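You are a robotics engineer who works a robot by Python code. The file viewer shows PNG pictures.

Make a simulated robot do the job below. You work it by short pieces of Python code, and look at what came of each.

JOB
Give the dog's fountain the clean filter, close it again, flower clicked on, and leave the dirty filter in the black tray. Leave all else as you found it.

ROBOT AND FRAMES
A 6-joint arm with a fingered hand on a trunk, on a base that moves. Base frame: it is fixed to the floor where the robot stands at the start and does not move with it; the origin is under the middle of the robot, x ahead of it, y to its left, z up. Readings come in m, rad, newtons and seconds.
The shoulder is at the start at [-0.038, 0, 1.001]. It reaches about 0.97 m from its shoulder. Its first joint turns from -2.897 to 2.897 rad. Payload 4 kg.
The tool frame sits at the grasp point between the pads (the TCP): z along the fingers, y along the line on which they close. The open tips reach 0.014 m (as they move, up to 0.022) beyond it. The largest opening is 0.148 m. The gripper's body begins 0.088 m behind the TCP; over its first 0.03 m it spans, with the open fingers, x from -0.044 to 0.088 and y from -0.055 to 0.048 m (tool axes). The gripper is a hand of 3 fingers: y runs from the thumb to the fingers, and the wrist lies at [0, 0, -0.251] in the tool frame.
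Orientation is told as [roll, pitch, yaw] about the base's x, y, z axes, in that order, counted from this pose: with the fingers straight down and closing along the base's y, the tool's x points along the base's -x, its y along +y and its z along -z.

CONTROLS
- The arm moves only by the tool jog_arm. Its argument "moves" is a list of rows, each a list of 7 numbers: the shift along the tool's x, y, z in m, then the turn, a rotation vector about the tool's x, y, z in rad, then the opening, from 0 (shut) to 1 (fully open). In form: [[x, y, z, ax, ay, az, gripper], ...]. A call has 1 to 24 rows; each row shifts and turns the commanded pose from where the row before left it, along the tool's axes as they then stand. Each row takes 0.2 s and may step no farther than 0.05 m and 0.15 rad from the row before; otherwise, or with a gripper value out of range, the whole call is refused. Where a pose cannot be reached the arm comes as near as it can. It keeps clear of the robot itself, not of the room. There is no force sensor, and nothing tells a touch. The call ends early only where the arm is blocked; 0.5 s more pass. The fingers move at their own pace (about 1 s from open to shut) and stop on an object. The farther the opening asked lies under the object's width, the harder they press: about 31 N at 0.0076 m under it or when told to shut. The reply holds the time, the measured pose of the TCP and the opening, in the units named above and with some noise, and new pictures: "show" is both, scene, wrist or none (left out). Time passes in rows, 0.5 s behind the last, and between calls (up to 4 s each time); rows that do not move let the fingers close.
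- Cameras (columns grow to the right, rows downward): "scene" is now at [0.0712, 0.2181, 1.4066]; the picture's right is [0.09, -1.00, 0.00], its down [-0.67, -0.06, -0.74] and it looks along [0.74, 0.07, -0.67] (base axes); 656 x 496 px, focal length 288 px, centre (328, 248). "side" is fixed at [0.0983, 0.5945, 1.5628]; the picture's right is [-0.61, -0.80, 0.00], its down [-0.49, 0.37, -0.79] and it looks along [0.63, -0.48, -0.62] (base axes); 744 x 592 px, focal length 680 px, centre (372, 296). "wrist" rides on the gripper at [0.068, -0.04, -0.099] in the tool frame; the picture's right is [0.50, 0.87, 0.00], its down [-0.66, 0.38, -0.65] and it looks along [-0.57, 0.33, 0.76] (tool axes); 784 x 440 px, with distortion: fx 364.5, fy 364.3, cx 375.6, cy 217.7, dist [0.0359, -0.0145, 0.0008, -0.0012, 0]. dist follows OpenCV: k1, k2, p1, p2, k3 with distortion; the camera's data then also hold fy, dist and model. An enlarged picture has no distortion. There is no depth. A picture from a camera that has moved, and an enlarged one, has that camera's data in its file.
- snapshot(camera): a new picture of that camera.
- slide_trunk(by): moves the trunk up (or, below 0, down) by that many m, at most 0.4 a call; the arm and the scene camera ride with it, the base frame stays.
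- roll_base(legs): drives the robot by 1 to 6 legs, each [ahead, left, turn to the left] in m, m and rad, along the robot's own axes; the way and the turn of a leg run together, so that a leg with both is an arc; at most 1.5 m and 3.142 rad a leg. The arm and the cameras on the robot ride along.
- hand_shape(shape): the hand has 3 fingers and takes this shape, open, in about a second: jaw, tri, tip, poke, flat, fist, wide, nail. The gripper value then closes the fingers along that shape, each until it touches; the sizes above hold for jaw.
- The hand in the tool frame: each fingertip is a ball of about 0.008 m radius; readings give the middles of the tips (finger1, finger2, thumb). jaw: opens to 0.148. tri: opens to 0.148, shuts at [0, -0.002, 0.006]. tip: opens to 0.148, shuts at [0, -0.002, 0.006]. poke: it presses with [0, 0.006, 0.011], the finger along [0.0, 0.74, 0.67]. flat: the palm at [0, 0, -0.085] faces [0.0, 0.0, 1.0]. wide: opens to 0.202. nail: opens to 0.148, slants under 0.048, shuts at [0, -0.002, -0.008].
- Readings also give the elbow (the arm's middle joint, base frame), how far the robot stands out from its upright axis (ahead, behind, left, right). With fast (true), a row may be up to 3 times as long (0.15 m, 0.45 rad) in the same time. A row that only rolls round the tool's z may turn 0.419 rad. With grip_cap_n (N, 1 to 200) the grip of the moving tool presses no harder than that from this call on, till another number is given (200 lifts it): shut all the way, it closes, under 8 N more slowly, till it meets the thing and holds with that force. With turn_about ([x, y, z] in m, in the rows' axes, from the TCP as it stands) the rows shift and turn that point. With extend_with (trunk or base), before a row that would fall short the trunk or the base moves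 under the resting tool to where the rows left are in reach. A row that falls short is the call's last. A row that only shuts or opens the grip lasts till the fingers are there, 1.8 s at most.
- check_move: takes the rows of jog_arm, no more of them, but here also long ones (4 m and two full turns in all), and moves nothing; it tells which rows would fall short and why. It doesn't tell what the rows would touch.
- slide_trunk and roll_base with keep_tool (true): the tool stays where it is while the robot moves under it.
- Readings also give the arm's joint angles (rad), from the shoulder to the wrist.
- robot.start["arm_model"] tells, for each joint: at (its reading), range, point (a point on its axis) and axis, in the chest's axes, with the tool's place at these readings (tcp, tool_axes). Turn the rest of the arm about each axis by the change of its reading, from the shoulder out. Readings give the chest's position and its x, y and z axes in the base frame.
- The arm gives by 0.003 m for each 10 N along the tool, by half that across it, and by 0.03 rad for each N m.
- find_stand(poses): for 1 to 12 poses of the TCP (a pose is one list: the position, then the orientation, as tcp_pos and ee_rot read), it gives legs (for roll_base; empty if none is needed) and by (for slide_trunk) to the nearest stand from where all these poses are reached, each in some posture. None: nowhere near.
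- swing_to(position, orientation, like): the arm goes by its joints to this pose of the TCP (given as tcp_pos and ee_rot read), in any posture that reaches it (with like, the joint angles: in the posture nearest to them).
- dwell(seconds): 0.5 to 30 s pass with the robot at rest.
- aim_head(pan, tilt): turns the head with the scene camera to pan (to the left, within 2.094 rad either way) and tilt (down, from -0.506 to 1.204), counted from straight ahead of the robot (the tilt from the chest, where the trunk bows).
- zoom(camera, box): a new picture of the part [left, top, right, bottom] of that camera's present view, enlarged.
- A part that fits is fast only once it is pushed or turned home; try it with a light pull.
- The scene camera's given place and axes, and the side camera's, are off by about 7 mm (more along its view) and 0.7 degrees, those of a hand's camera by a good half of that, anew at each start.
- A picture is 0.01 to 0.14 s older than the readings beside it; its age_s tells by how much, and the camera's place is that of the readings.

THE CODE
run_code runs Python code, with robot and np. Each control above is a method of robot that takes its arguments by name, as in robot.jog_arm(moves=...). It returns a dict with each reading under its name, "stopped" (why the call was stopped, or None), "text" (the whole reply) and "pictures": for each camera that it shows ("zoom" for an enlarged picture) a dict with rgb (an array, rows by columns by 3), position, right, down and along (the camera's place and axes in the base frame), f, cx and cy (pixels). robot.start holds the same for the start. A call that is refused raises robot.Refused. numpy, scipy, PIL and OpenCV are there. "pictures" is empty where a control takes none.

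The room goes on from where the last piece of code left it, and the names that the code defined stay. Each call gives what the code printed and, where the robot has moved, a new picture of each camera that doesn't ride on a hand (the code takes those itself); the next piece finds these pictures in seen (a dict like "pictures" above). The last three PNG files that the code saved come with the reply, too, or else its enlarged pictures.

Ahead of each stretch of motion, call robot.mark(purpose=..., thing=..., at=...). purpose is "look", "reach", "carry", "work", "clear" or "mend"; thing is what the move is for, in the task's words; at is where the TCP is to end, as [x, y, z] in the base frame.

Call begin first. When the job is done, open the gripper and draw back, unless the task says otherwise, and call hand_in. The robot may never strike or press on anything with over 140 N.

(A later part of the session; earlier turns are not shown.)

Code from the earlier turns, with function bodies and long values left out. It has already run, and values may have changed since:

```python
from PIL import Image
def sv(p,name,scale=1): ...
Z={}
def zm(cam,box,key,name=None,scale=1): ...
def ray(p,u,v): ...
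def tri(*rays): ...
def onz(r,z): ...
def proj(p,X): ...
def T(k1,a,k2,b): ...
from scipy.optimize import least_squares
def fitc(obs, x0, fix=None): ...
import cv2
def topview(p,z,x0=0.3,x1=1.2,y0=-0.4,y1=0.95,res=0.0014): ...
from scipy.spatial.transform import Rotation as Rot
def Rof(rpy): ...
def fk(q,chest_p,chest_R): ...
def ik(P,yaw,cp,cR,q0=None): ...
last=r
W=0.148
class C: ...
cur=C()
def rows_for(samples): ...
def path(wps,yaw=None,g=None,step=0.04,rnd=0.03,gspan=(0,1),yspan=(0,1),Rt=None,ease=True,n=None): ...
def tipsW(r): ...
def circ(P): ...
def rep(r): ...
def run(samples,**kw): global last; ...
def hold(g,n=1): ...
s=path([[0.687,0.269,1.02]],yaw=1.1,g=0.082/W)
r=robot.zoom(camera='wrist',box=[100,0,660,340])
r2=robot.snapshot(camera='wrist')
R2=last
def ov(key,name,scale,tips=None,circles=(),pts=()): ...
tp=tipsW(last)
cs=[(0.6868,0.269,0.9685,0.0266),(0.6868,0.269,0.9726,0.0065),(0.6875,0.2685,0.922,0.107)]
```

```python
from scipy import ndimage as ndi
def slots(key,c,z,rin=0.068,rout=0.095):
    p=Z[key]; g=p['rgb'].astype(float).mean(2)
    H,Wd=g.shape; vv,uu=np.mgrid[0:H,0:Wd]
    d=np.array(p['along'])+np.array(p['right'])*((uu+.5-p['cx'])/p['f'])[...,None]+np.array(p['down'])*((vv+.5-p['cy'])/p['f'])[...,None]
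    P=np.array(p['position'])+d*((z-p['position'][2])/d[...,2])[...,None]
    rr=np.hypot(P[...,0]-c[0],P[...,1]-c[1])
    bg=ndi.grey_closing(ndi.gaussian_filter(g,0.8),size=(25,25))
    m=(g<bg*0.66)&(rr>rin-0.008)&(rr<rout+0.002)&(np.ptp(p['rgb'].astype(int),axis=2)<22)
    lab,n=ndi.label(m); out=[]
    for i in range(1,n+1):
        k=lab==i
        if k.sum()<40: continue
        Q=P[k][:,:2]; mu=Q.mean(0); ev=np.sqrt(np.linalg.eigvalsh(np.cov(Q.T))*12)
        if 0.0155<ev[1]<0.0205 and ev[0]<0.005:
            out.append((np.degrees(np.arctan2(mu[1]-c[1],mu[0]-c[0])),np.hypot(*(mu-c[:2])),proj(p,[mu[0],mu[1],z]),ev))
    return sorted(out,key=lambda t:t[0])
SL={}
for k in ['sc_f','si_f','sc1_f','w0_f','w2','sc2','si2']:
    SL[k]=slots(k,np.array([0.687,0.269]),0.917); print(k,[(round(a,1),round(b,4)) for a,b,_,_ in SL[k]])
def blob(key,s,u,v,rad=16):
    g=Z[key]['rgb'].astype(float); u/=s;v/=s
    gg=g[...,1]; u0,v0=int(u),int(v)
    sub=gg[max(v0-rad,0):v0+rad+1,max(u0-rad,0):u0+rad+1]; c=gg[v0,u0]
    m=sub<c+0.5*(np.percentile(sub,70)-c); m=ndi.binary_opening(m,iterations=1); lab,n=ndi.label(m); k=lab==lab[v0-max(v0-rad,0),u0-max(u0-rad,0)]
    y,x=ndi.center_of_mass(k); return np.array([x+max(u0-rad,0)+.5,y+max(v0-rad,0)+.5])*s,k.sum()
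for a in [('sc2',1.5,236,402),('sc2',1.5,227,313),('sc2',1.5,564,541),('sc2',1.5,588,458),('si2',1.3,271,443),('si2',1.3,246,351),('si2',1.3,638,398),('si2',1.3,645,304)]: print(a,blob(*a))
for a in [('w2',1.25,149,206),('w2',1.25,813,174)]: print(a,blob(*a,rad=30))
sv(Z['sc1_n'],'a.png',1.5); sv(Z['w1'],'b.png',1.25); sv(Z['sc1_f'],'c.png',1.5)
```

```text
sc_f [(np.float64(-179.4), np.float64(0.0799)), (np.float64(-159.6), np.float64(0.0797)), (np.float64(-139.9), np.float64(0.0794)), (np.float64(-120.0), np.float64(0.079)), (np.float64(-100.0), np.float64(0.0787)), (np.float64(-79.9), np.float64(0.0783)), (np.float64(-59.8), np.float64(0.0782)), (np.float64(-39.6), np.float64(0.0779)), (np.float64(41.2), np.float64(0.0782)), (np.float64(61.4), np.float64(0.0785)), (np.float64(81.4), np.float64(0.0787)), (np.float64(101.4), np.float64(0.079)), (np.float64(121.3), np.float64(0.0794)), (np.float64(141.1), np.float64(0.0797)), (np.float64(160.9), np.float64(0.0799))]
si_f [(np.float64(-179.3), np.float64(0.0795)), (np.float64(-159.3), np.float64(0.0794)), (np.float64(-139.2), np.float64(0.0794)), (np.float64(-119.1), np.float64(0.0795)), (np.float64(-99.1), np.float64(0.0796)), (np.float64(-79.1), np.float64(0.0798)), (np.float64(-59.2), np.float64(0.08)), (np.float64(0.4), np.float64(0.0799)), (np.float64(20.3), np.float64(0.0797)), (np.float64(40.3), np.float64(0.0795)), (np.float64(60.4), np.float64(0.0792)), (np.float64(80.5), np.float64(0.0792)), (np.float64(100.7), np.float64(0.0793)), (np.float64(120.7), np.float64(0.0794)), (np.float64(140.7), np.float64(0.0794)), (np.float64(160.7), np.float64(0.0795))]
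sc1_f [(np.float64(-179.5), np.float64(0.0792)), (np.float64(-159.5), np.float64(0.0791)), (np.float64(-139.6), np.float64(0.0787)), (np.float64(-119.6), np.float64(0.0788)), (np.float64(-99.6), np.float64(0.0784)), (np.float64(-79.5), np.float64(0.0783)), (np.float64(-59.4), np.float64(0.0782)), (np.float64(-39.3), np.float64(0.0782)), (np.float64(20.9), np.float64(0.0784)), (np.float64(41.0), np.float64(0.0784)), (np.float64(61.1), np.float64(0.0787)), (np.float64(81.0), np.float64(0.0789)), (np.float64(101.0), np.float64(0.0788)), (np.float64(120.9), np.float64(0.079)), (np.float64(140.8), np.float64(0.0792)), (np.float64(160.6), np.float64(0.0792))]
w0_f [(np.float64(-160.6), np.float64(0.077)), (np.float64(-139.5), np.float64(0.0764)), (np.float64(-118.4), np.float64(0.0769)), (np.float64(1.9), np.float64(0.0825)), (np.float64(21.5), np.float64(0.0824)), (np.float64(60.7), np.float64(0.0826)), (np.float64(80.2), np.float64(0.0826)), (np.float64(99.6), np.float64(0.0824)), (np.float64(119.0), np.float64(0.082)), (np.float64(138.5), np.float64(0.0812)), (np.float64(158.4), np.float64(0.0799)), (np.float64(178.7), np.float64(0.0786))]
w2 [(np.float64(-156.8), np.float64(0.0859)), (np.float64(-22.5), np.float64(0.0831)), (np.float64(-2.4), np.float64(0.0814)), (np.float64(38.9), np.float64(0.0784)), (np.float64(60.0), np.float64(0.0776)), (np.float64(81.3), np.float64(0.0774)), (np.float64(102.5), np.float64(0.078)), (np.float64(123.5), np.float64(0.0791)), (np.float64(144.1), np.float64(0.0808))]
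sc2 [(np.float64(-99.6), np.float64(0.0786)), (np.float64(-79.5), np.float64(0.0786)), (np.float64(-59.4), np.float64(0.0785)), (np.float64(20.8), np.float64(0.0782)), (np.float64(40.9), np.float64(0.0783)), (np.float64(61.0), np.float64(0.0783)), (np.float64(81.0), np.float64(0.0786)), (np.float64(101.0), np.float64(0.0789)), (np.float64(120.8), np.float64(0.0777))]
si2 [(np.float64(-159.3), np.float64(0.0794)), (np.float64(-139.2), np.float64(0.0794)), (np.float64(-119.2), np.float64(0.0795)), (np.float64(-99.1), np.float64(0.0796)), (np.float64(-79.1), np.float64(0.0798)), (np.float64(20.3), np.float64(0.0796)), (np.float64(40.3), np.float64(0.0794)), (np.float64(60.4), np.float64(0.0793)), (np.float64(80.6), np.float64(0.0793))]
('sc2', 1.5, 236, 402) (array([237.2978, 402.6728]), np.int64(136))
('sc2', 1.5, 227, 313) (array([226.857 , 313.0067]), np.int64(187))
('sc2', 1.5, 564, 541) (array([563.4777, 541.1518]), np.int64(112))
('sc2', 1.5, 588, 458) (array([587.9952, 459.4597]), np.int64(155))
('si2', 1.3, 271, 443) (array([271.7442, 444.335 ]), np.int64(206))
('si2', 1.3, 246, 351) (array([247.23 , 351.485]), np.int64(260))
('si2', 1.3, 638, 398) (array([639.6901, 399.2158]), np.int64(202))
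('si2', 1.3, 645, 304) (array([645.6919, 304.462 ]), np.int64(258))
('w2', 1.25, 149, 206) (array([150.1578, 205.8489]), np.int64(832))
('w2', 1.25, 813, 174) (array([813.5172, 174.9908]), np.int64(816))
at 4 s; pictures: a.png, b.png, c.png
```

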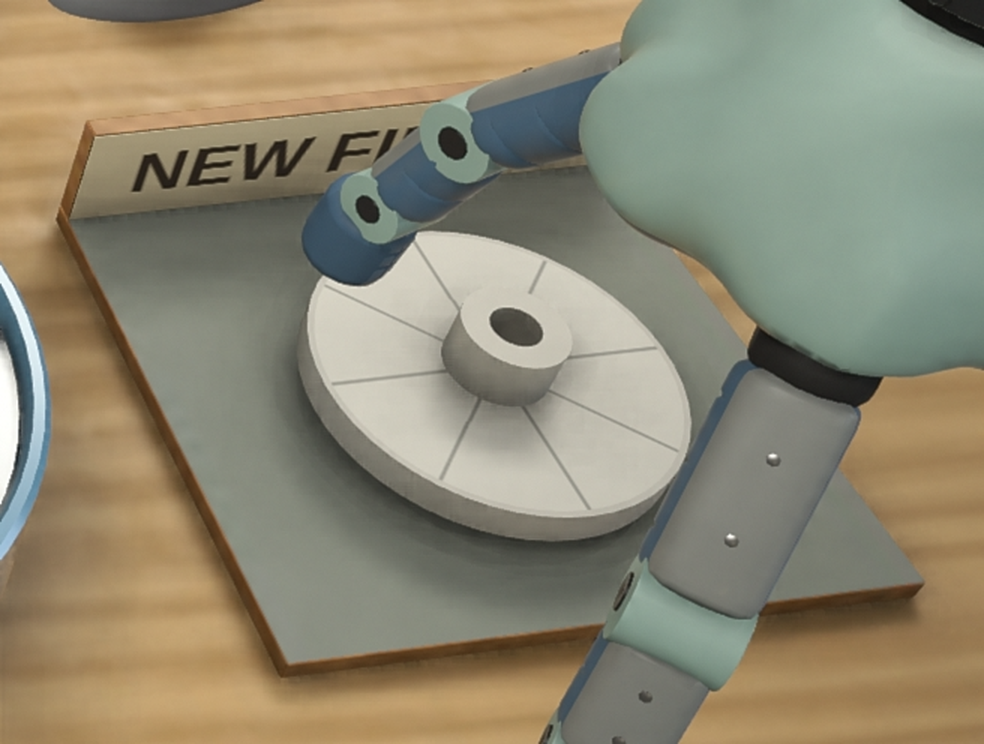

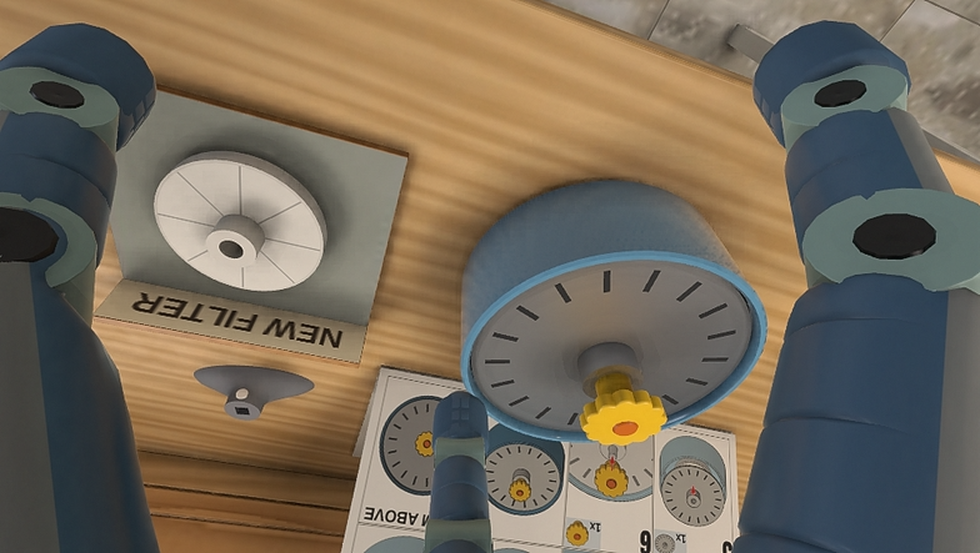

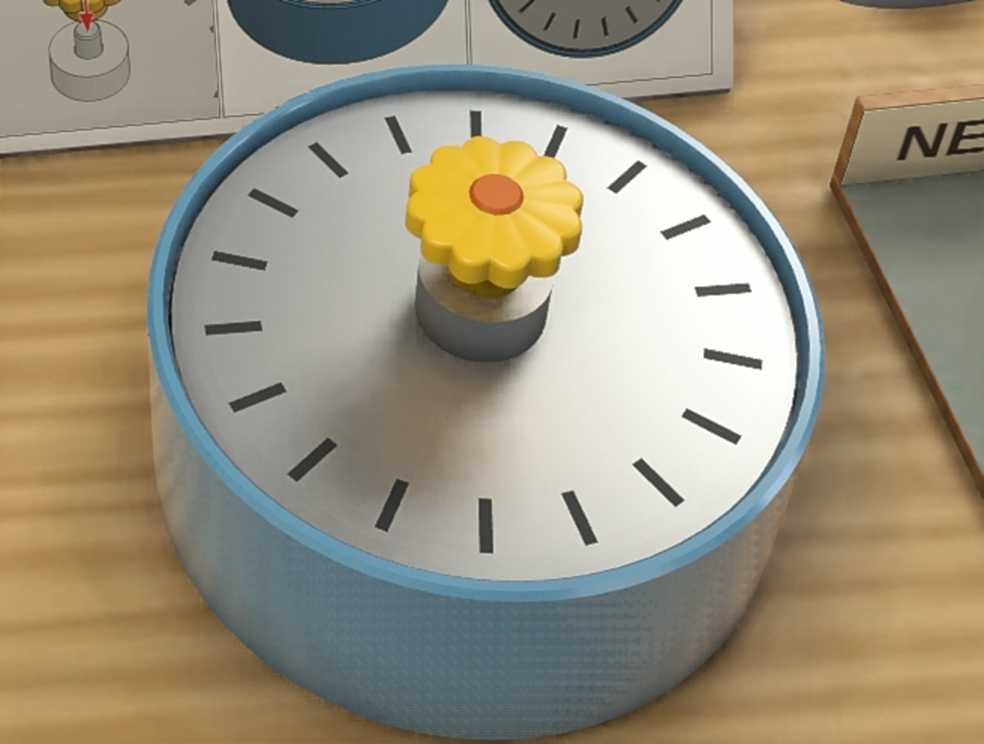

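```python
SL['w1']=slots('w1',np.array([0.687,0.269]),0.917)
CAM={'sc_f':('scene','b0'),'sc_n':('scene','b0'),'sc_fl':('scene','b0'),'sc_t':('scene','b0'),'sc1_f':('scene','b1'),'sc1_n':('scene','b1'),'sc2':('scene','b1'),
     'si_f':('side',None),'si_n':('side',None),'si_fl':('side',None),'si2':('side',None),'si_t':('side',None),
     'w0_n':('wrist','h0'),'w0_f':('wrist','h0'),'w1':('wrist','h1'),'w2':('wrist','h2')}
SCL={'scene':1.5,'side':1.3,'wrist':1.25}
OBS={'flowerC':[('sc_fl',488,244),('si_fl',459,223),('w2',483,209),('sc2',446.5,531),('si2',473,490),('sc1_f',497,192),('w1',625,430)],
'hole':[('sc_n',462,407),('si_n',518,330),('w0_n',460,325),('sc1_n',516,327),('w1',231,249)],
'mNL':[('sc_n',222,693),('si_n',527,730),('w0_n',748,179),('sc1_n',286,664),('w1',408,158)],
'mNR':[('sc_n',830,632),('si_n',918,380),('w0_n',227,87),('sc1_n',923,583)],
'mFR':[('sc_n',607,309),('si_n',471,168),('w0_n',258,319),('w1',124,279)],
'sTR':[('sc_n',635,213),('si_n',474,63),('w0_n',219,404)],
'sTL':[('sc_n',90,259),('si_n',57,356),('w0_n',665,460),('sc1_n',94,135),('w1',360,362)]}
# caps: (finger index, side sign, joint) 
CAPS=[('sc2',1,1,0,237.3,402.7),('sc2',1,1,1,226.9,313.0),('sc2',0,-1,0,563.5,541.2),('sc2',0,-1,1,588,459.5),
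('si2',1,1,0,271.7,444.3),('si2',1,1,1,247.2,351.5),('si2',0,-1,0,639.7,399.2),('si2',0,-1,1,645.7,304.5),('w2',2,-1,0,150.2,205.8),('w2',0,1,0,813.5,175.0)]
names=list(OBS)
P0={n:tri(*[ray(Z[k],u/SCL[CAM[k][0]],v/SCL[CAM[k][0]]) for k,u,v in OBS[n]])[0] for n in names}
def corr(p,e,extra=None):
    M=np.array([p['right'],p['down'],p['along']]).T
    M=Rot.from_matrix(M).as_matrix()
    pos=np.array(p['position'])+M@e[:3]; M2=M@Rot.from_rotvec(e[3:]).as_matrix()
    if extra is not None: pos=pos+extra[:3]; M2=Rot.from_rotvec(extra[3:]).as_matrix()@M2
    q=dict(p); q.update(position=pos,right=M2[:,0],down=M2[:,1],along=M2[:,2]); return q
def unpack(x):
    d={};i=0
    for k in ['scene','side','wrist','b0','b1','h0','h1','h2']: d[k]=x[i:i+6];i+=6
    d['lid']=x[i:i+5];i+=5
    d['cap']=x[i:i+6].reshape(2,3);i+=6
    for n in names: d[n]=x[i:i+3];i+=3
    return d
Rh=Rof(R2['ee_rot']);ph=np.array(R2['tcp_pos']);ft=np.array(R2['fingertips'])
def res(x,verbose=False):
    d=unpack(x);out=[]
    cams={k:corr(Z[k],d[c],d[e] if e else None) for k,(c,e) in CAM.items()}
    for k,s in [('scene',(0.005,0.008)),('side',(0.005,0.008)),('wrist',(0.003,0.005))]: out+=list(d[k][:3]/s[0])+list(d[k][3:]/s[1])
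    for k in ['b0','b1','h0','h1','h2']: out+=list(d[k][:3]/0.0004)+list(d[k][3:]/0.001)
    for n in names:
        for k,u,v in OBS[n]:
            e=proj(cams[k],d[n])-np.array([u,v])/SCL[CAM[k][0]]; out+=list(e/0.9)
            if verbose: print(n,k,np.round(e,1))
    L=d['lid']
    for k in SL:
        es=[]
        for a,_,uv,_ in SL[k]:
            an=np.radians(round((a-0.7)/20)*20)+L[4]
            e=proj(cams[k],[L[0]+L[3]*np.cos(an),L[1]+L[3]*np.sin(an),L[2]])-uv; out+=list(e/0.6); es.append(e)
        if verbose and es: print(k,np.round(np.abs(es).max(),2))
    for k,f,sg,j,u,v in CAPS:
        rad=np.array([[np.cos(np.pi/6),.5,0],[-np.cos(np.pi/6),.5,0],[0,-1,0]])[f]; tan=np.array([rad[1],-rad[0],0])
        c=d['cap'][j]; X=ft[f]+rad*c[0]+tan*sg*c[1]+np.array([0,0,c[2]])
        X=ph+d['h2'][:3]+Rh@X
        e=proj(cams[k],X)-np.array([u,v])/SCL[CAM[k][0]]; out+=list(e/1.2)
        if verbose: print('cap',k,f,j,np.round(e,1))
    out+=[(d['mNL'][2]-d['mNR'][2])/0.0003,(d['mNL'][2]-d['mFR'][2])/0.0003,(d['sTL'][2]-d['sTR'][2])/0.0003]
    return np.array(out)
x0=np.r_[np.zeros(48),0.687,0.269,0.917,0.079,0.012,0.012,0.01,-0.012,0.02,0.01,-0.035,np.concatenate([P0[n] for n in names])]
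sol=least_squares(res,x0,x_scale=0.001,loss='soft_l1',f_scale=1.5); BA=unpack(sol.x); res(sol.x,True)
cov=np.linalg.inv(sol.jac.T@sol.jac); sd=unpack(np.sqrt(np.diag(cov)))
for k in BA: print(k,BA[k],'+-',sd[k])
```

```text
flowerC sc_fl [0.6 0.3]
flowerC si_fl [-0.5  0.5]
flowerC w2 [0.5 0.2]
flowerC sc2 [ 0.5 -0.2]
flowerC si2 [-0.1 -0.8]
flowerC sc1_f [ 0.2 -0.5]
flowerC w1 [0.2 0.5]
hole sc_n [0.4 0.4]
hole si_n [0.1 0.8]
hole w0_n [-0.3  0.5]
hole sc1_n [-0.1 -0.3]
hole w1 [0.1 0.8]
mNL sc_n [-0.3 -0.3]
mNL si_n [0.2 0.5]
mNL w0_n [-0.3  0.7]
mNL sc1_n [0.5 0.1]
mNL w1 [0.2 0.4]
mNR sc_n [ 0.4 -0.2]
mNR si_n [ 0.2 -0.1]
mNR w0_n [ 1.  -0.2]
mNR sc1_n [ 0.3 -0.5]
mFR sc_n [-0.4  0.1]
mFR si_n [-0.5  0. ]
mFR w0_n [-0.4 -0.9]
mFR w1 [-0.4 -0.6]
sTR sc_n [-0.1  0.7]
sTR si_n [-0.1 -0.2]
sTR w0_n [-0.2  0.2]
sTL sc_n [-0.2 -0.3]
sTL si_n [-0.5  1.4]
sTL w0_n [-0.6  1.2]
sTL sc1_n [0.8 1. ]
sTL w1 [-0.6  1.3]
sc_f 0.16
si_f 0.33
sc1_f 0.39
w0_f 0.66
w2 0.73
sc2 2.55
si2 0.2
w1 0.41
cap sc2 1 0 [1.6 1.4]
cap sc2 1 1 [0.  0.3]
cap sc2 0 0 [0.  0.7]
cap sc2 0 1 [0.1 0.1]
cap si2 1 0 [1.4 1. ]
cap si2 1 1 [ 0.3 -0.2]
cap si2 0 0 [-0.9  1.4]
cap si2 0 1 [ 0.4 -0.1]
cap w2 2 0 [-6.1 -0.2]
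cap w2 0 0 [-0.2 23.6]
scene [ 0.0015 -0.002  -0.0078 -0.0017  0.0003  0.0012] +- [0.001  0.0024 0.0022 0.0014 0.0016 0.0014]
side [ 0.0033 -0.0056  0.0011 -0.005  -0.0005 -0.0002] +- [0.0013 0.0025 0.0023 0.0011 0.0016 0.0011]
wrist [ 0.0003  0.0002  0.0077 -0.0062  0.0015  0.0032] +- [0.0004 0.002  0.0023 0.0013 0.0015 0.0014]
b0 [ 0.     -0.0001 -0.      0.0001  0.0003 -0.0003] +- [0.0004 0.0004 0.0004 0.0008 0.0008 0.0008]
b1 [-0.      0.0001  0.0001 -0.0001 -0.0003  0.0003] +- [0.0004 0.0004 0.0004 0.0008 0.0008 0.0008]
h0 [-0.0003  0.     -0.0003 -0.0003  0.0001  0.0002] +- [0.0004 0.0004 0.0004 0.0009 0.0009 0.0008]
h1 [ 0.0005  0.0003  0.0008  0.0005 -0.0021 -0.0001] +- [0.0004 0.0004 0.0005 0.0009 0.0016 0.0009]
h2 [-0.0001 -0.0003 -0.0003 -0.0012  0.0005 -0.0002] +- [0.0004 0.0004 0.0004 0.0013 0.001  0.0009]
lid [0.6843 0.267  0.9196 0.0792 0.0113] +- [0.0005 0.0005 0.0031 0.0001 0.0016]
cap [[ 0.0103  0.0046 -0.0197]
 [ 0.0145  0.006  -0.055 ]] +- [[0.0003 0.0005 0.0031]
 [0.0005 0.0009 0.0032]]
flowerC [0.6846 0.2668 0.9752] +- [0.0005 0.0005 0.0031]
hole [0.7467 0.0028 0.8864] +- [0.0009 0.0006 0.0032]
mNL [0.6459 0.0829 0.8484] +- [0.0007 0.0005 0.0032]
mNR [ 0.6906 -0.1116  0.8484] +- [0.001  0.0007 0.0032]
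mFR [ 0.8586 -0.0736  0.8486] +- [0.0012 0.0008 0.0032]
sTR [ 0.8583 -0.0729  0.8906] +- [0.0012 0.0008 0.0032]
sTL [0.814  0.1209 0.8906] +- [0.0009 0.0006 0.0032]
at 4 s; pictures: none, as the robot has not moved
```

```python
CAPS_all=CAPS; CAPS=[c for c in CAPS_all if c[3]==1]
sol=least_squares(res,sol.x,x_scale=0.001,loss='soft_l1',f_scale=1.5); BA=unpack(sol.x)
for k in ['scene','side','wrist','lid','cap','flowerC','hole','mNL']: print(k,BA[k])
ZR=dict(Z)
def zm(cam,box,key,name=None,scale=None):
    r=robot.zoom(camera=cam,box=box); p=r['pictures']['zoom']; ZR[key]=p; Z[key]=corr(p,BA[cam],BA['b1'] if cam=='scene' else None)
    if name: sv(p,name,scale or SCL[cam])
    return Z[key]
Z['w2c']=corr(ZR['w2'],BA['wrist'],BA['h2'])
zm('scene',[335,245,405,300],'sc2b'); zm('side',[235,275,355,370],'si2b')
f=BA['flowerC']
cs=[(f[0],f[1],f[2]-0.004,0.0266),(f[0],f[1],f[2],0.0065)]
ov('w2c','a.png',1.25,tp,cs); ov('sc2b','b.png',1.5,tp,cs); ov('si2b','c.png',1.3,tp,cs)
```

```text
scene [ 0.0007 -0.0022 -0.0074 -0.0025  0.0004  0.001 ]
side [ 0.0028 -0.0055  0.0018 -0.0053  0.0001 -0.0007]
wrist [ 0.0023  0.0005  0.008  -0.0075  0.0004  0.0026]
lid [0.6828 0.2677 0.9207 0.0789 0.0115]
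cap [[-4.3233 21.9092  9.0868]
 [ 0.015   0.0071 -0.0553]]
flowerC [0.6831 0.2675 0.9761]
hole [0.7448 0.0044 0.8877]
mNL [0.6444 0.0842 0.8499]
at 4 s; pictures: a.png, b.png, c.png
```

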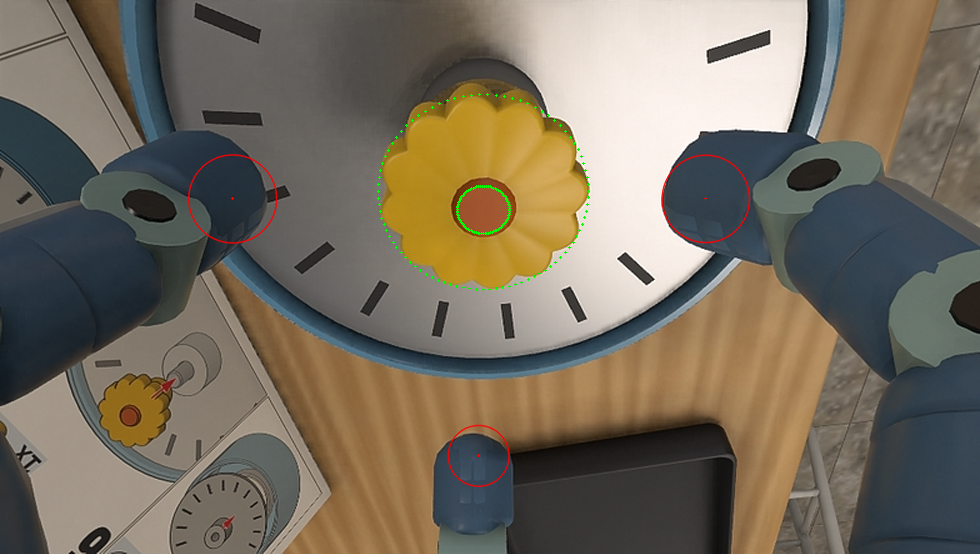

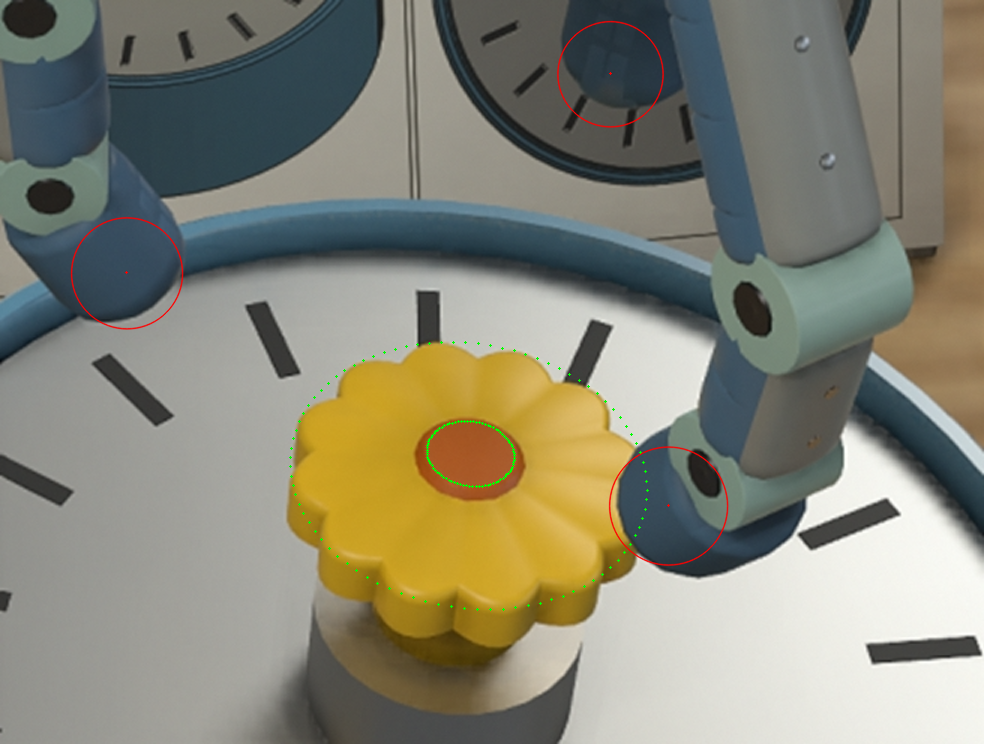

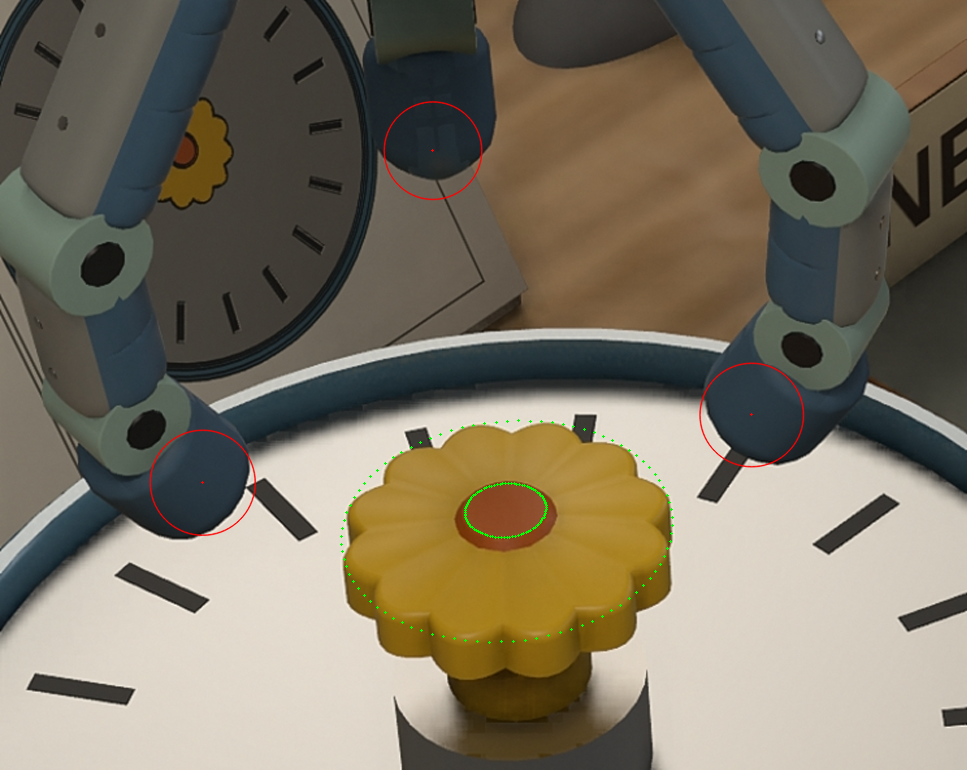

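```python
def resync(r=None):
    r=r or last
    cur.p=np.array(r['tcp_pos'],float); cur.R=Rof([0,0,r['ee_rot'][2]])
resync()
robot.mark(purpose='reach',thing='flower',at=[0.6833,0.2675,0.973])
s=path([[0.6833,0.2675,0.995],[0.6833,0.2675,0.973]],yaw=0.94,g=0.072/W,step=0.015,yspan=(0,0.7))
s+=[(s[-1][0],s[-1][1],0.0)]
r=run(s,grip_cap_n=31)
def look(sb=None,sib=None,wb=(150,0,610,300),tips=True,cs=(),tag=None):
    tp=tipsW(last) if tips else None
    if wb: zm('wrist',list(wb),'W'); ov('W','a.png',1.25,tp,cs)
    if sb: zm('scene',list(sb),'S'); ov('S','b.png',1.5,tp,cs)
    if sib: zm('side',list(sib),'D'); ov('D','c.png',1.3,tp,cs)
    if tag:
        for k in 'WSD':
            if k in Z: Z[tag+k]=Z[k]; ZR[tag+k]=ZR[k]
look([330,255,405,315],[240,300,360,395],cs=cs,tag='fl_grip')
```

```text
t 6.7 stopped None | cmd [0.6833 0.2675 0.973 ] tcp [0.6853, 0.2657, 0.9747] rot [-0.003, -0.002, 0.937] w 0.0451
  tips [[0.0291, 0.0162, 0.0054], [-0.0265, 0.0148, 0.0053], [-0.0008, -0.0264, 0.0051]] circle tool (array([0.0016, 0.0037, 0.0053]), np.float64(0.030206023694623583)) world [0.6814 0.2666 0.9694] chest [0.1529, 0.0967, 1.0073]
at 7 s; pictures: scene, side, a.png, b.png, c.png
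```

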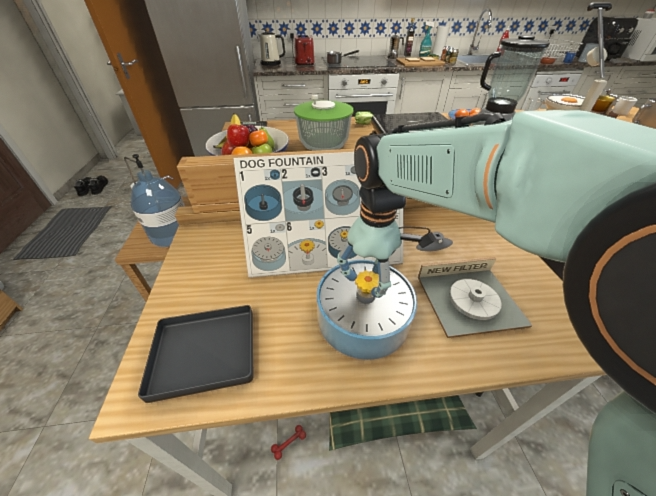

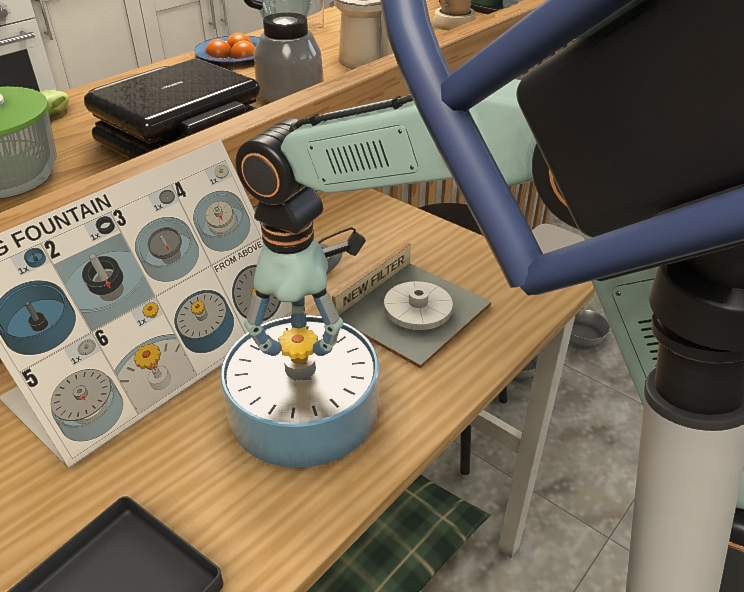

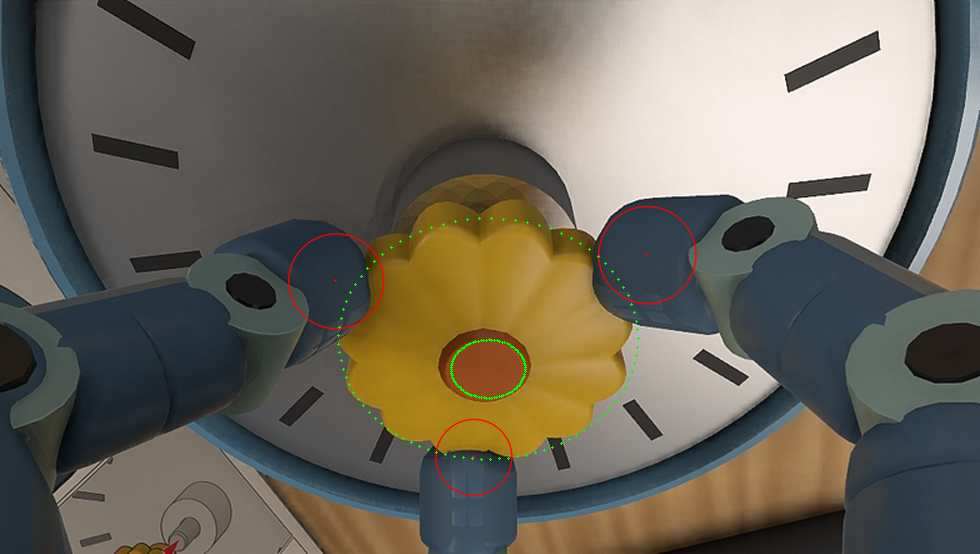

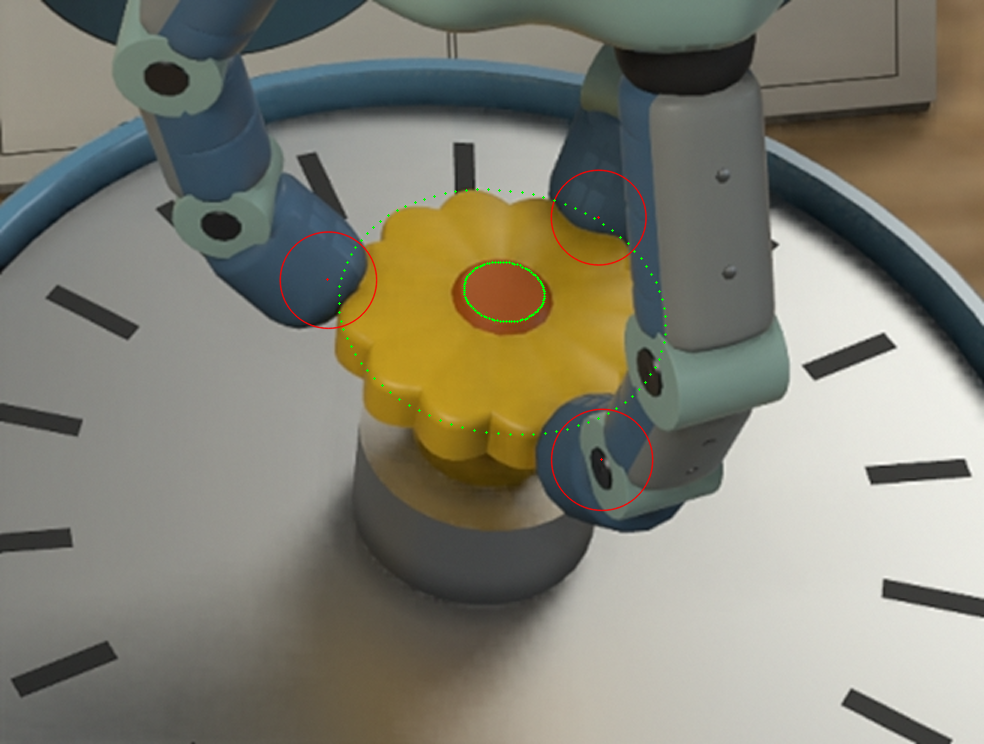

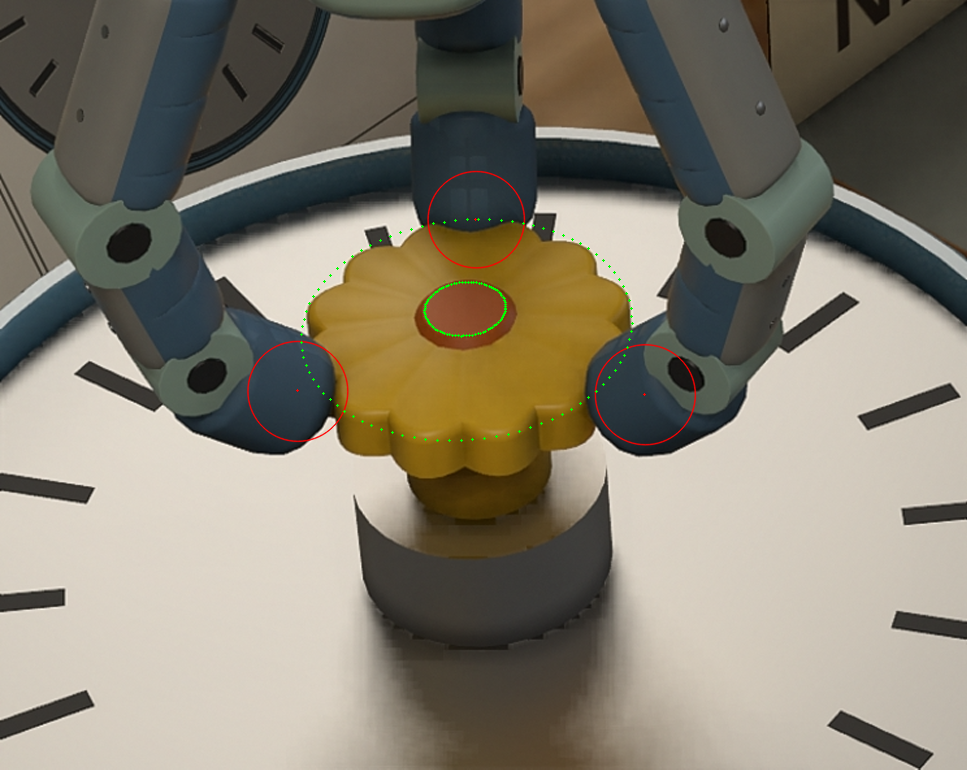

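```python
for i in range(4): print(robot.snapshot(camera='wrist')['pictures']['wrist']['position'])
cur.p=np.array([0.685,0.2653,0.9753]); cur.R=Rof([0,0,0.935])
robot.mark(purpose='work',thing='flower',at=[0.685,0.2653,1.005])
s=[(cur.p+np.array([0,0,dz]),cur.R.copy(),0.0) for dz in [0.002,0.005,0.008,0.012,0.017,0.023,0.030]]
r=run(s)
look([310,240,425,360],[205,280,400,470],cs=[],tag='fl_up')
```

```text
[0.6775 0.1879 1.0749]
[0.6775 0.1879 1.0749]
[0.6775 0.1879 1.0749]
[0.6775 0.1879 1.0749]
t 8.7 stopped None | cmd [0.685  0.2653 1.0053] tcp [0.6856, 0.2647, 1.006] rot [-0.001, -0.001, 0.937] w 0.0454
  tips [[0.0291, 0.0162, 0.0054], [-0.0265, 0.0148, 0.0053], [0.0006, -0.0251, 0.005]] circle tool (array([0.0016, 0.0047, 0.0052]), np.float64(0.02982887934443723)) world [0.6809 0.2662 1.0008] chest [0.1529, 0.0967, 1.0073]
at 9 s; pictures: scene, side, a.png, b.png, c.png
```

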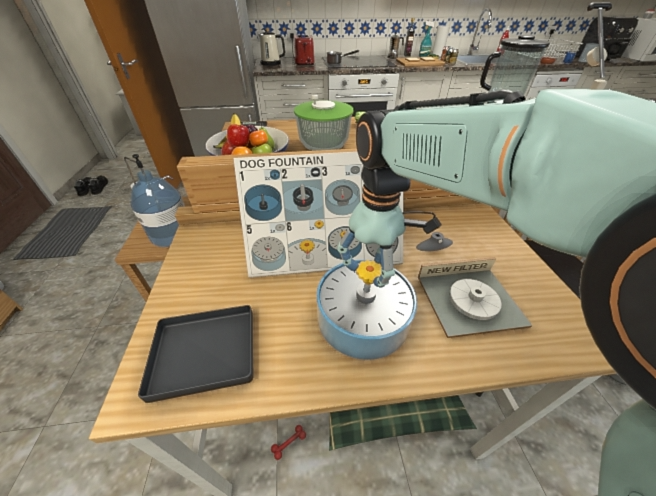

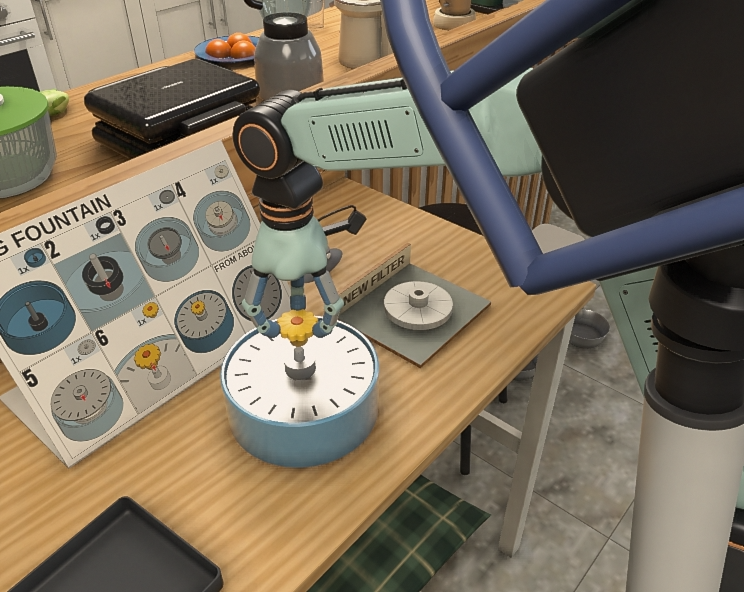

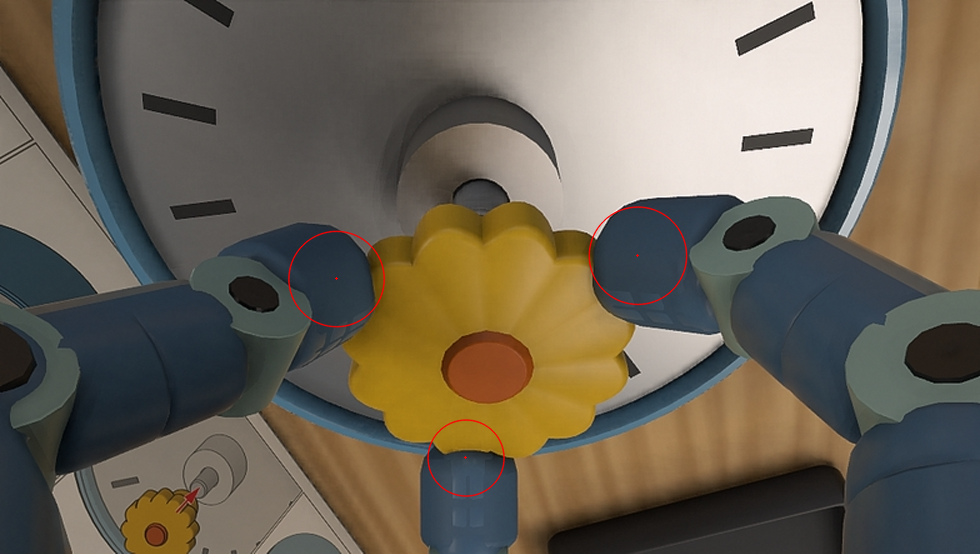

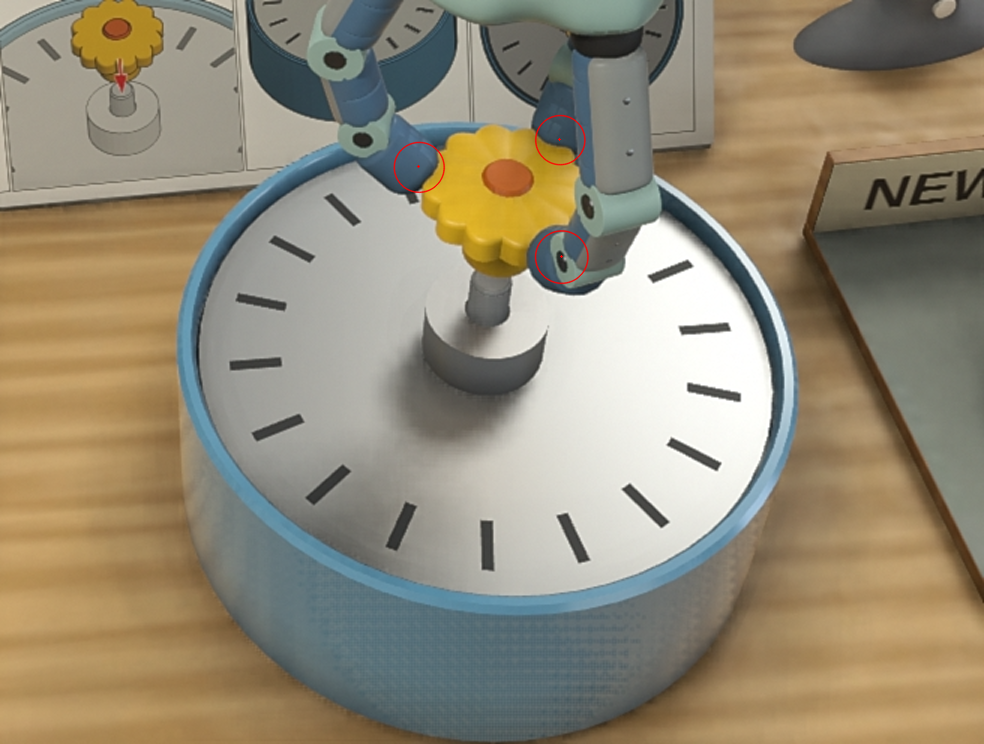

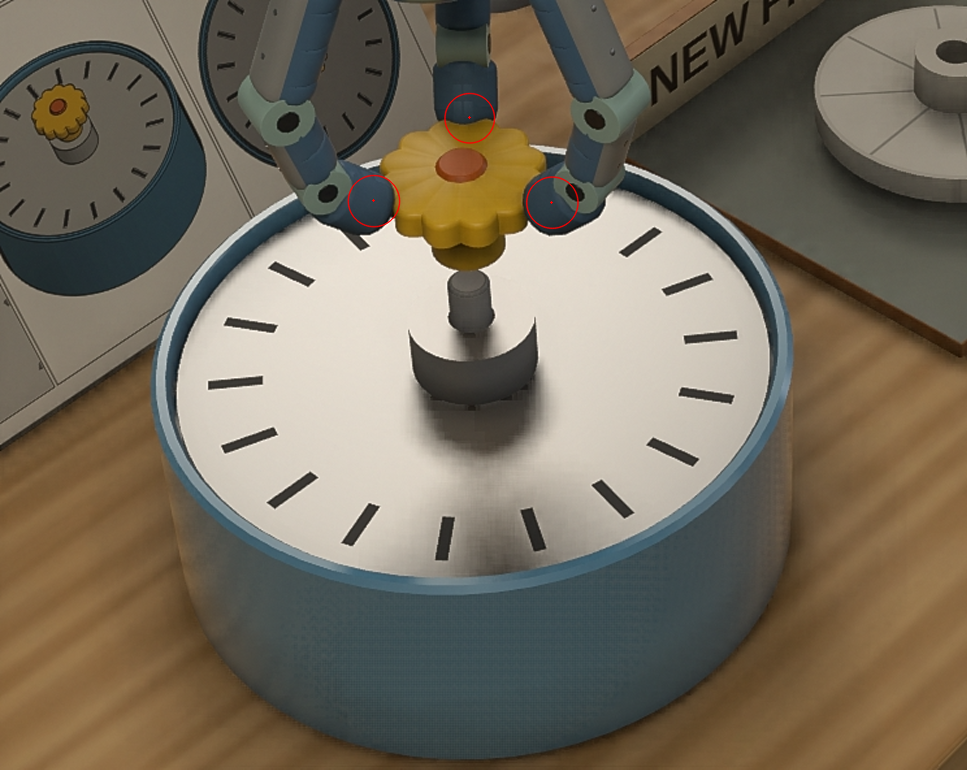

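```python
zm('scene',[340,255,400,310],'tubeS','b.png'); zm('side',[255,305,345,388],'tubeD','c.png')
for k,c in [('sc_f',0),('sc_n',0),('sc_fl',0),('sc_t',0),('sc1_f',0),('sc1_n',0),('si_f',0),('si_n',0),('si_fl',0),('si_t',0),('w1',0),('w0_n',0),('w0_f',0)]:
    Z[k+'c']=corr(ZR[k],BA[CAM[k][0]],BA[CAM[k][1]] if CAM[k][1] else None)
def slotc(key,c=(0.683,0.2675),z=0.9207):
    s=slots(key,np.array(c),z); P=np.array([onz(ray(Z[key],*t[2]),z) for t in s])
    f=least_squares(lambda x:np.hypot(P[:,0]-x[0],P[:,1]-x[1])-x[2],[c[0],c[1],0.079],loss='soft_l1',f_scale=0.0003); return f.x,len(s)
for k in ['si_fc','sc1_fc','fl_upD','fl_upS']: print(k,slotc(k))
def TT(*obs): return tri(*[ray(Z[k],u/s,v/s) for k,s,u,v in obs])
print('flower in hand',TT(('fl_upW',1.25,488,369),('fl_upS',1.5,508,176),('fl_upD',1.3,461,162)))
print('flower gripped',TT(('fl_gripW',1.25,485,367),('fl_gripS',1.5,503,294),('fl_gripD',1.3,465,310)))
print('bowl bot',fitc([('sc_fc',1.5,[(490,717),(300,680),(690,672),(200,595),(785,580)]),('si_fc',1.3,[(450,757),(250,704),(700,688),(165,620),(800,592)])],[.683,.2675,.845,.1],fix=[0,1]))
print('knobtop',fitc([('sc_flc',1.5,[(343,460),(632,458),(488,537),(400,519),(580,517)]),('si_flc',1.3,[(310,465),(647,440),(470,557),(370,532),(590,523)])],[.687,.269,.94,.02]))
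print('petal top',fitc([('sc_flc',1.5,[(298,290),(678,265),(475,160),(505,378),(420,372),(590,364),(345,338),(560,167)]),('si_flc',1.3,[(243,292),(679,215),(425,110),(520,108),(405,394),(505,392),(320,365),(610,352),(600,135)])],[.687,.269,.966,.027]))
print('petal bot',fitc([('sc_flc',1.5,[(505,431),(420,423),(590,414),(345,390),(655,372),(302,335)]),('si_flc',1.3,[(410,449),(510,446),(320,418),(610,406),(665,350),(258,357)])],[.687,.269,.956,.027]))
print('stembot',fitc([('sc_flc',1.5,[(405,452),(570,450),(488,497),(440,487),(540,485)]),('si_flc',1.3,[(382,452),(574,432),(475,504),(420,491),(540,486)])],[.687,.269,.94,.012]))
print('mat bot',TT(('sc_nc',1.5,222,708),('si_nc',1.3,526,747),('w0_nc',1.25,749,166),('sc1_nc',1.5,283,676)))
print('mat bot',TT(('sc_nc',1.5,825,648),('si_nc',1.3,917,396),('w0_nc',1.25,236,72),('sc1_nc',1.5,915,596)))
print('filter top',fitc([('sc_nc',1.5,[(277,432),(626,480),(420,349),(490,566),(350,526),(570,404),(320,366)]),('si_nc',1.3,[(328,385),(705,390),(515,268),(520,504),(400,475),(650,465),(400,292),(640,297)])],[.745,.007,.868,.06]))
print('filter bot',fitc([('sc_nc',1.5,[(490,595),(350,557),(580,572),(290,507)]),('si_nc',1.3,[(520,536),(400,506),(650,497),(345,460)])],[.7448,.0044,.855,.06],fix=[0,1]))
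print('hub top',fitc([('sc_nc',1.5,[(412,403),(513,412),(465,438),(460,379)]),('si_nc',1.3,[(464,331),(573,331),(518,364),(518,298)])],[.745,.007,.888,.017]))
print('hub hole',fitc([('sc_nc',1.5,[(438,405),(486,409),(463,421),(460,393)]),('si_nc',1.3,[(492,330),(545,331),(518,346),(518,314)])],[.745,.007,.888,.008]))
```

```text
si_fc (array([0.6827, 0.2677, 0.0789]), 16)
sc1_fc (array([0.6827, 0.2677, 0.0789]), 16)
fl_upD (array([0.6828, 0.2676, 0.0789]), 15)
fl_upS (array([0.6828, 0.2676, 0.079 ]), 14)
flower in hand (array([0.6818, 0.2669, 1.007 ]), [np.float64(0.00019740504431526486), np.float64(0.00021784637930265528), np.float64(0.0002246371796462234)])
flower gripped (array([0.6834, 0.2674, 0.9753]), [np.float64(0.00014024932588833236), np.float64(0.0002026582073176972), np.float64(0.0001594197573528586)])
bowl bot (array([0.683 , 0.2675, 0.846 , 0.1056]), np.float64(0.74))
knobtop (array([0.6826, 0.2675, 0.941 , 0.0209]), np.float64(0.17))
petal top (array([0.6826, 0.2676, 0.9726, 0.0264]), np.float64(0.38))
petal bot (array([0.6827, 0.2675, 0.9637, 0.0264]), np.float64(0.15))
stembot (array([0.6827, 0.2675, 0.941 , 0.0119]), np.float64(0.14))
mat bot (array([0.6445, 0.0835, 0.8432]), [np.float64(0.0005803513977446674), np.float64(0.00045062253817270987), np.float64(0.0004968757155428765), np.float64(0.0002116348380771823)])
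mat bot (array([ 0.6885, -0.11  ,  0.8432]), [np.float64(8.747496763673193e-05), np.float64(0.0003521918093484362), np.float64(0.00035747607827848294), np.float64(0.00017161492073450088)])
filter top (array([0.7431, 0.0057, 0.8707, 0.0553]), np.float64(1.11))
filter bot (array([0.7448, 0.0044, 0.8567, 0.0551]), np.float64(0.85))
hub top (array([0.7448, 0.0042, 0.8877, 0.0158]), np.float64(0.25))
hub hole (array([0.7444, 0.0046, 0.8884, 0.0076]), np.float64(0.2))
at 9 s; pictures: b.png, c.png
```

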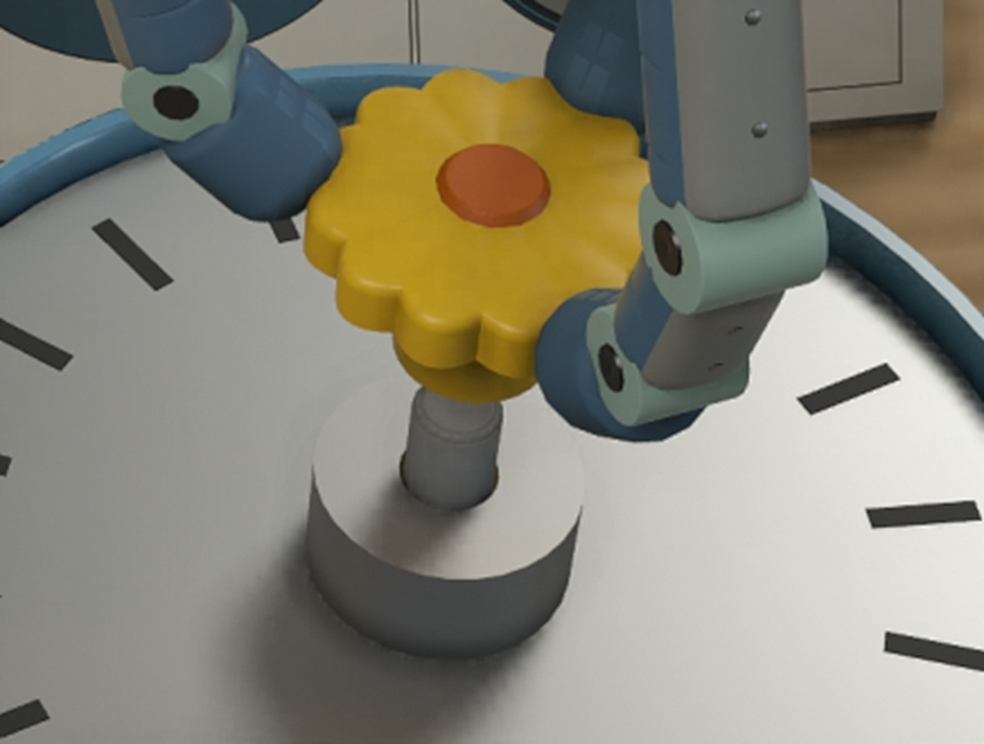

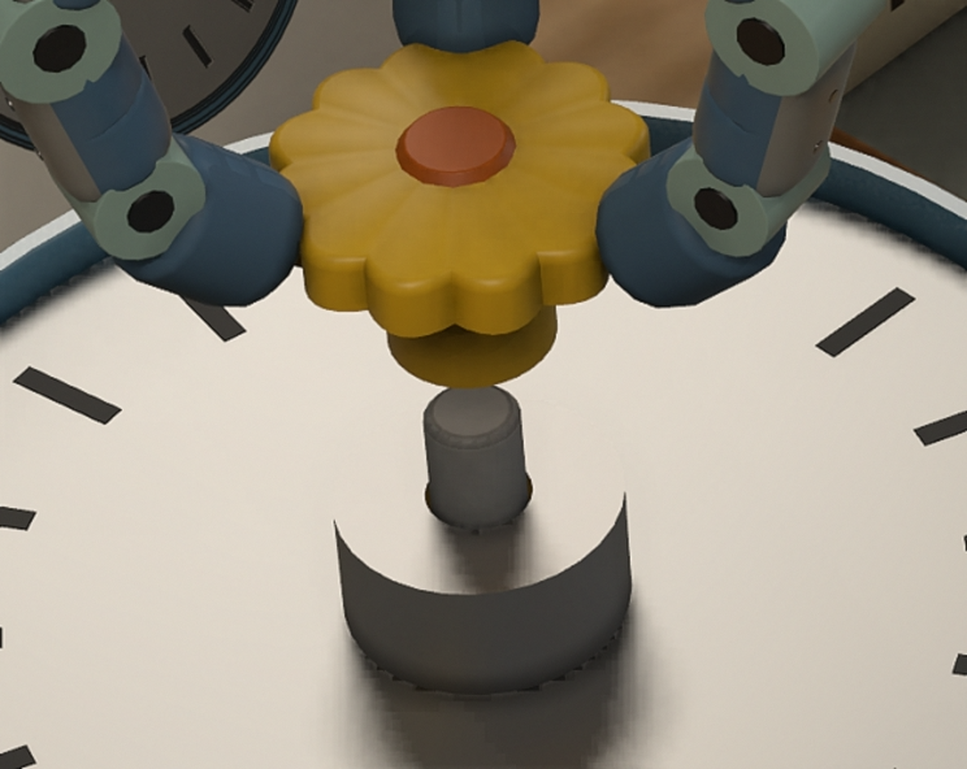

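```python
print('stem bot',fitc([('tubeD',1.3,[(388,340),(557,328),(470,387),(420,376),(530,368)]),('tubeS',1.5,[(393,340),(480,402),(430,386),(525,393)])],[.682,.267,.972,.0119],fix=[3]))
print('flower top',TT(('tubeS',1.5,494,181),('tubeD',1.3,455,139),('fl_upW',1.25,488,369)))
print('tube top',TT(('tubeS',1.5,458,405),('tubeD',1.3,471.5,410)))
robot.mark(purpose='carry',thing='flower',at=[0.562,0.408,0.876])
s=path([[0.66,0.295,1.012],[0.562,0.408,1.0],[0.562,0.408,0.884]],yaw=1.4,step=0.035,rnd=[0.03,0.04],yspan=(0,0.7))
s+=[(np.array([0.562,0.408,z]),s[-1][1],0.0) for z in (0.8795,0.877,0.876)]
print(len(s)); r=run(s)
look([240,320,340,410],[140,420,280,540],tag='fl_dn')
```

```text
stem bot (array([0.6824, 0.2665, 0.9718, 0.0119]), np.float64(0.17))
flower top (array([0.6818, 0.2669, 1.007 ]), [np.float64(0.00014274324381057757), np.float64(0.00019800299832676096), np.float64(0.00017674112552900397)])
tube top (array([0.6829, 0.2675, 0.9564]), [np.float64(2.1386818413887622e-05), np.float64(2.1386818413579563e-05)])
13
t 11.6 stopped None | cmd [0.562 0.408 0.876] tcp [0.5627, 0.4086, 0.8751] rot [0.002, 0.001, 1.398] w 0.0459
  tips [[0.0291, 0.0169, 0.0052], [-0.0268, 0.0171, 0.0046], [-0.0001, -0.0262, 0.0037]] circle tool (array([0.0011, 0.0044, 0.0045]), np.float64(0.03064872636914188)) world [0.5581 0.4083 0.8706] chest [0.1527, 0.0966, 1.0074]
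at 12 s; pictures: scene, side, a.png, b.png, c.png
```

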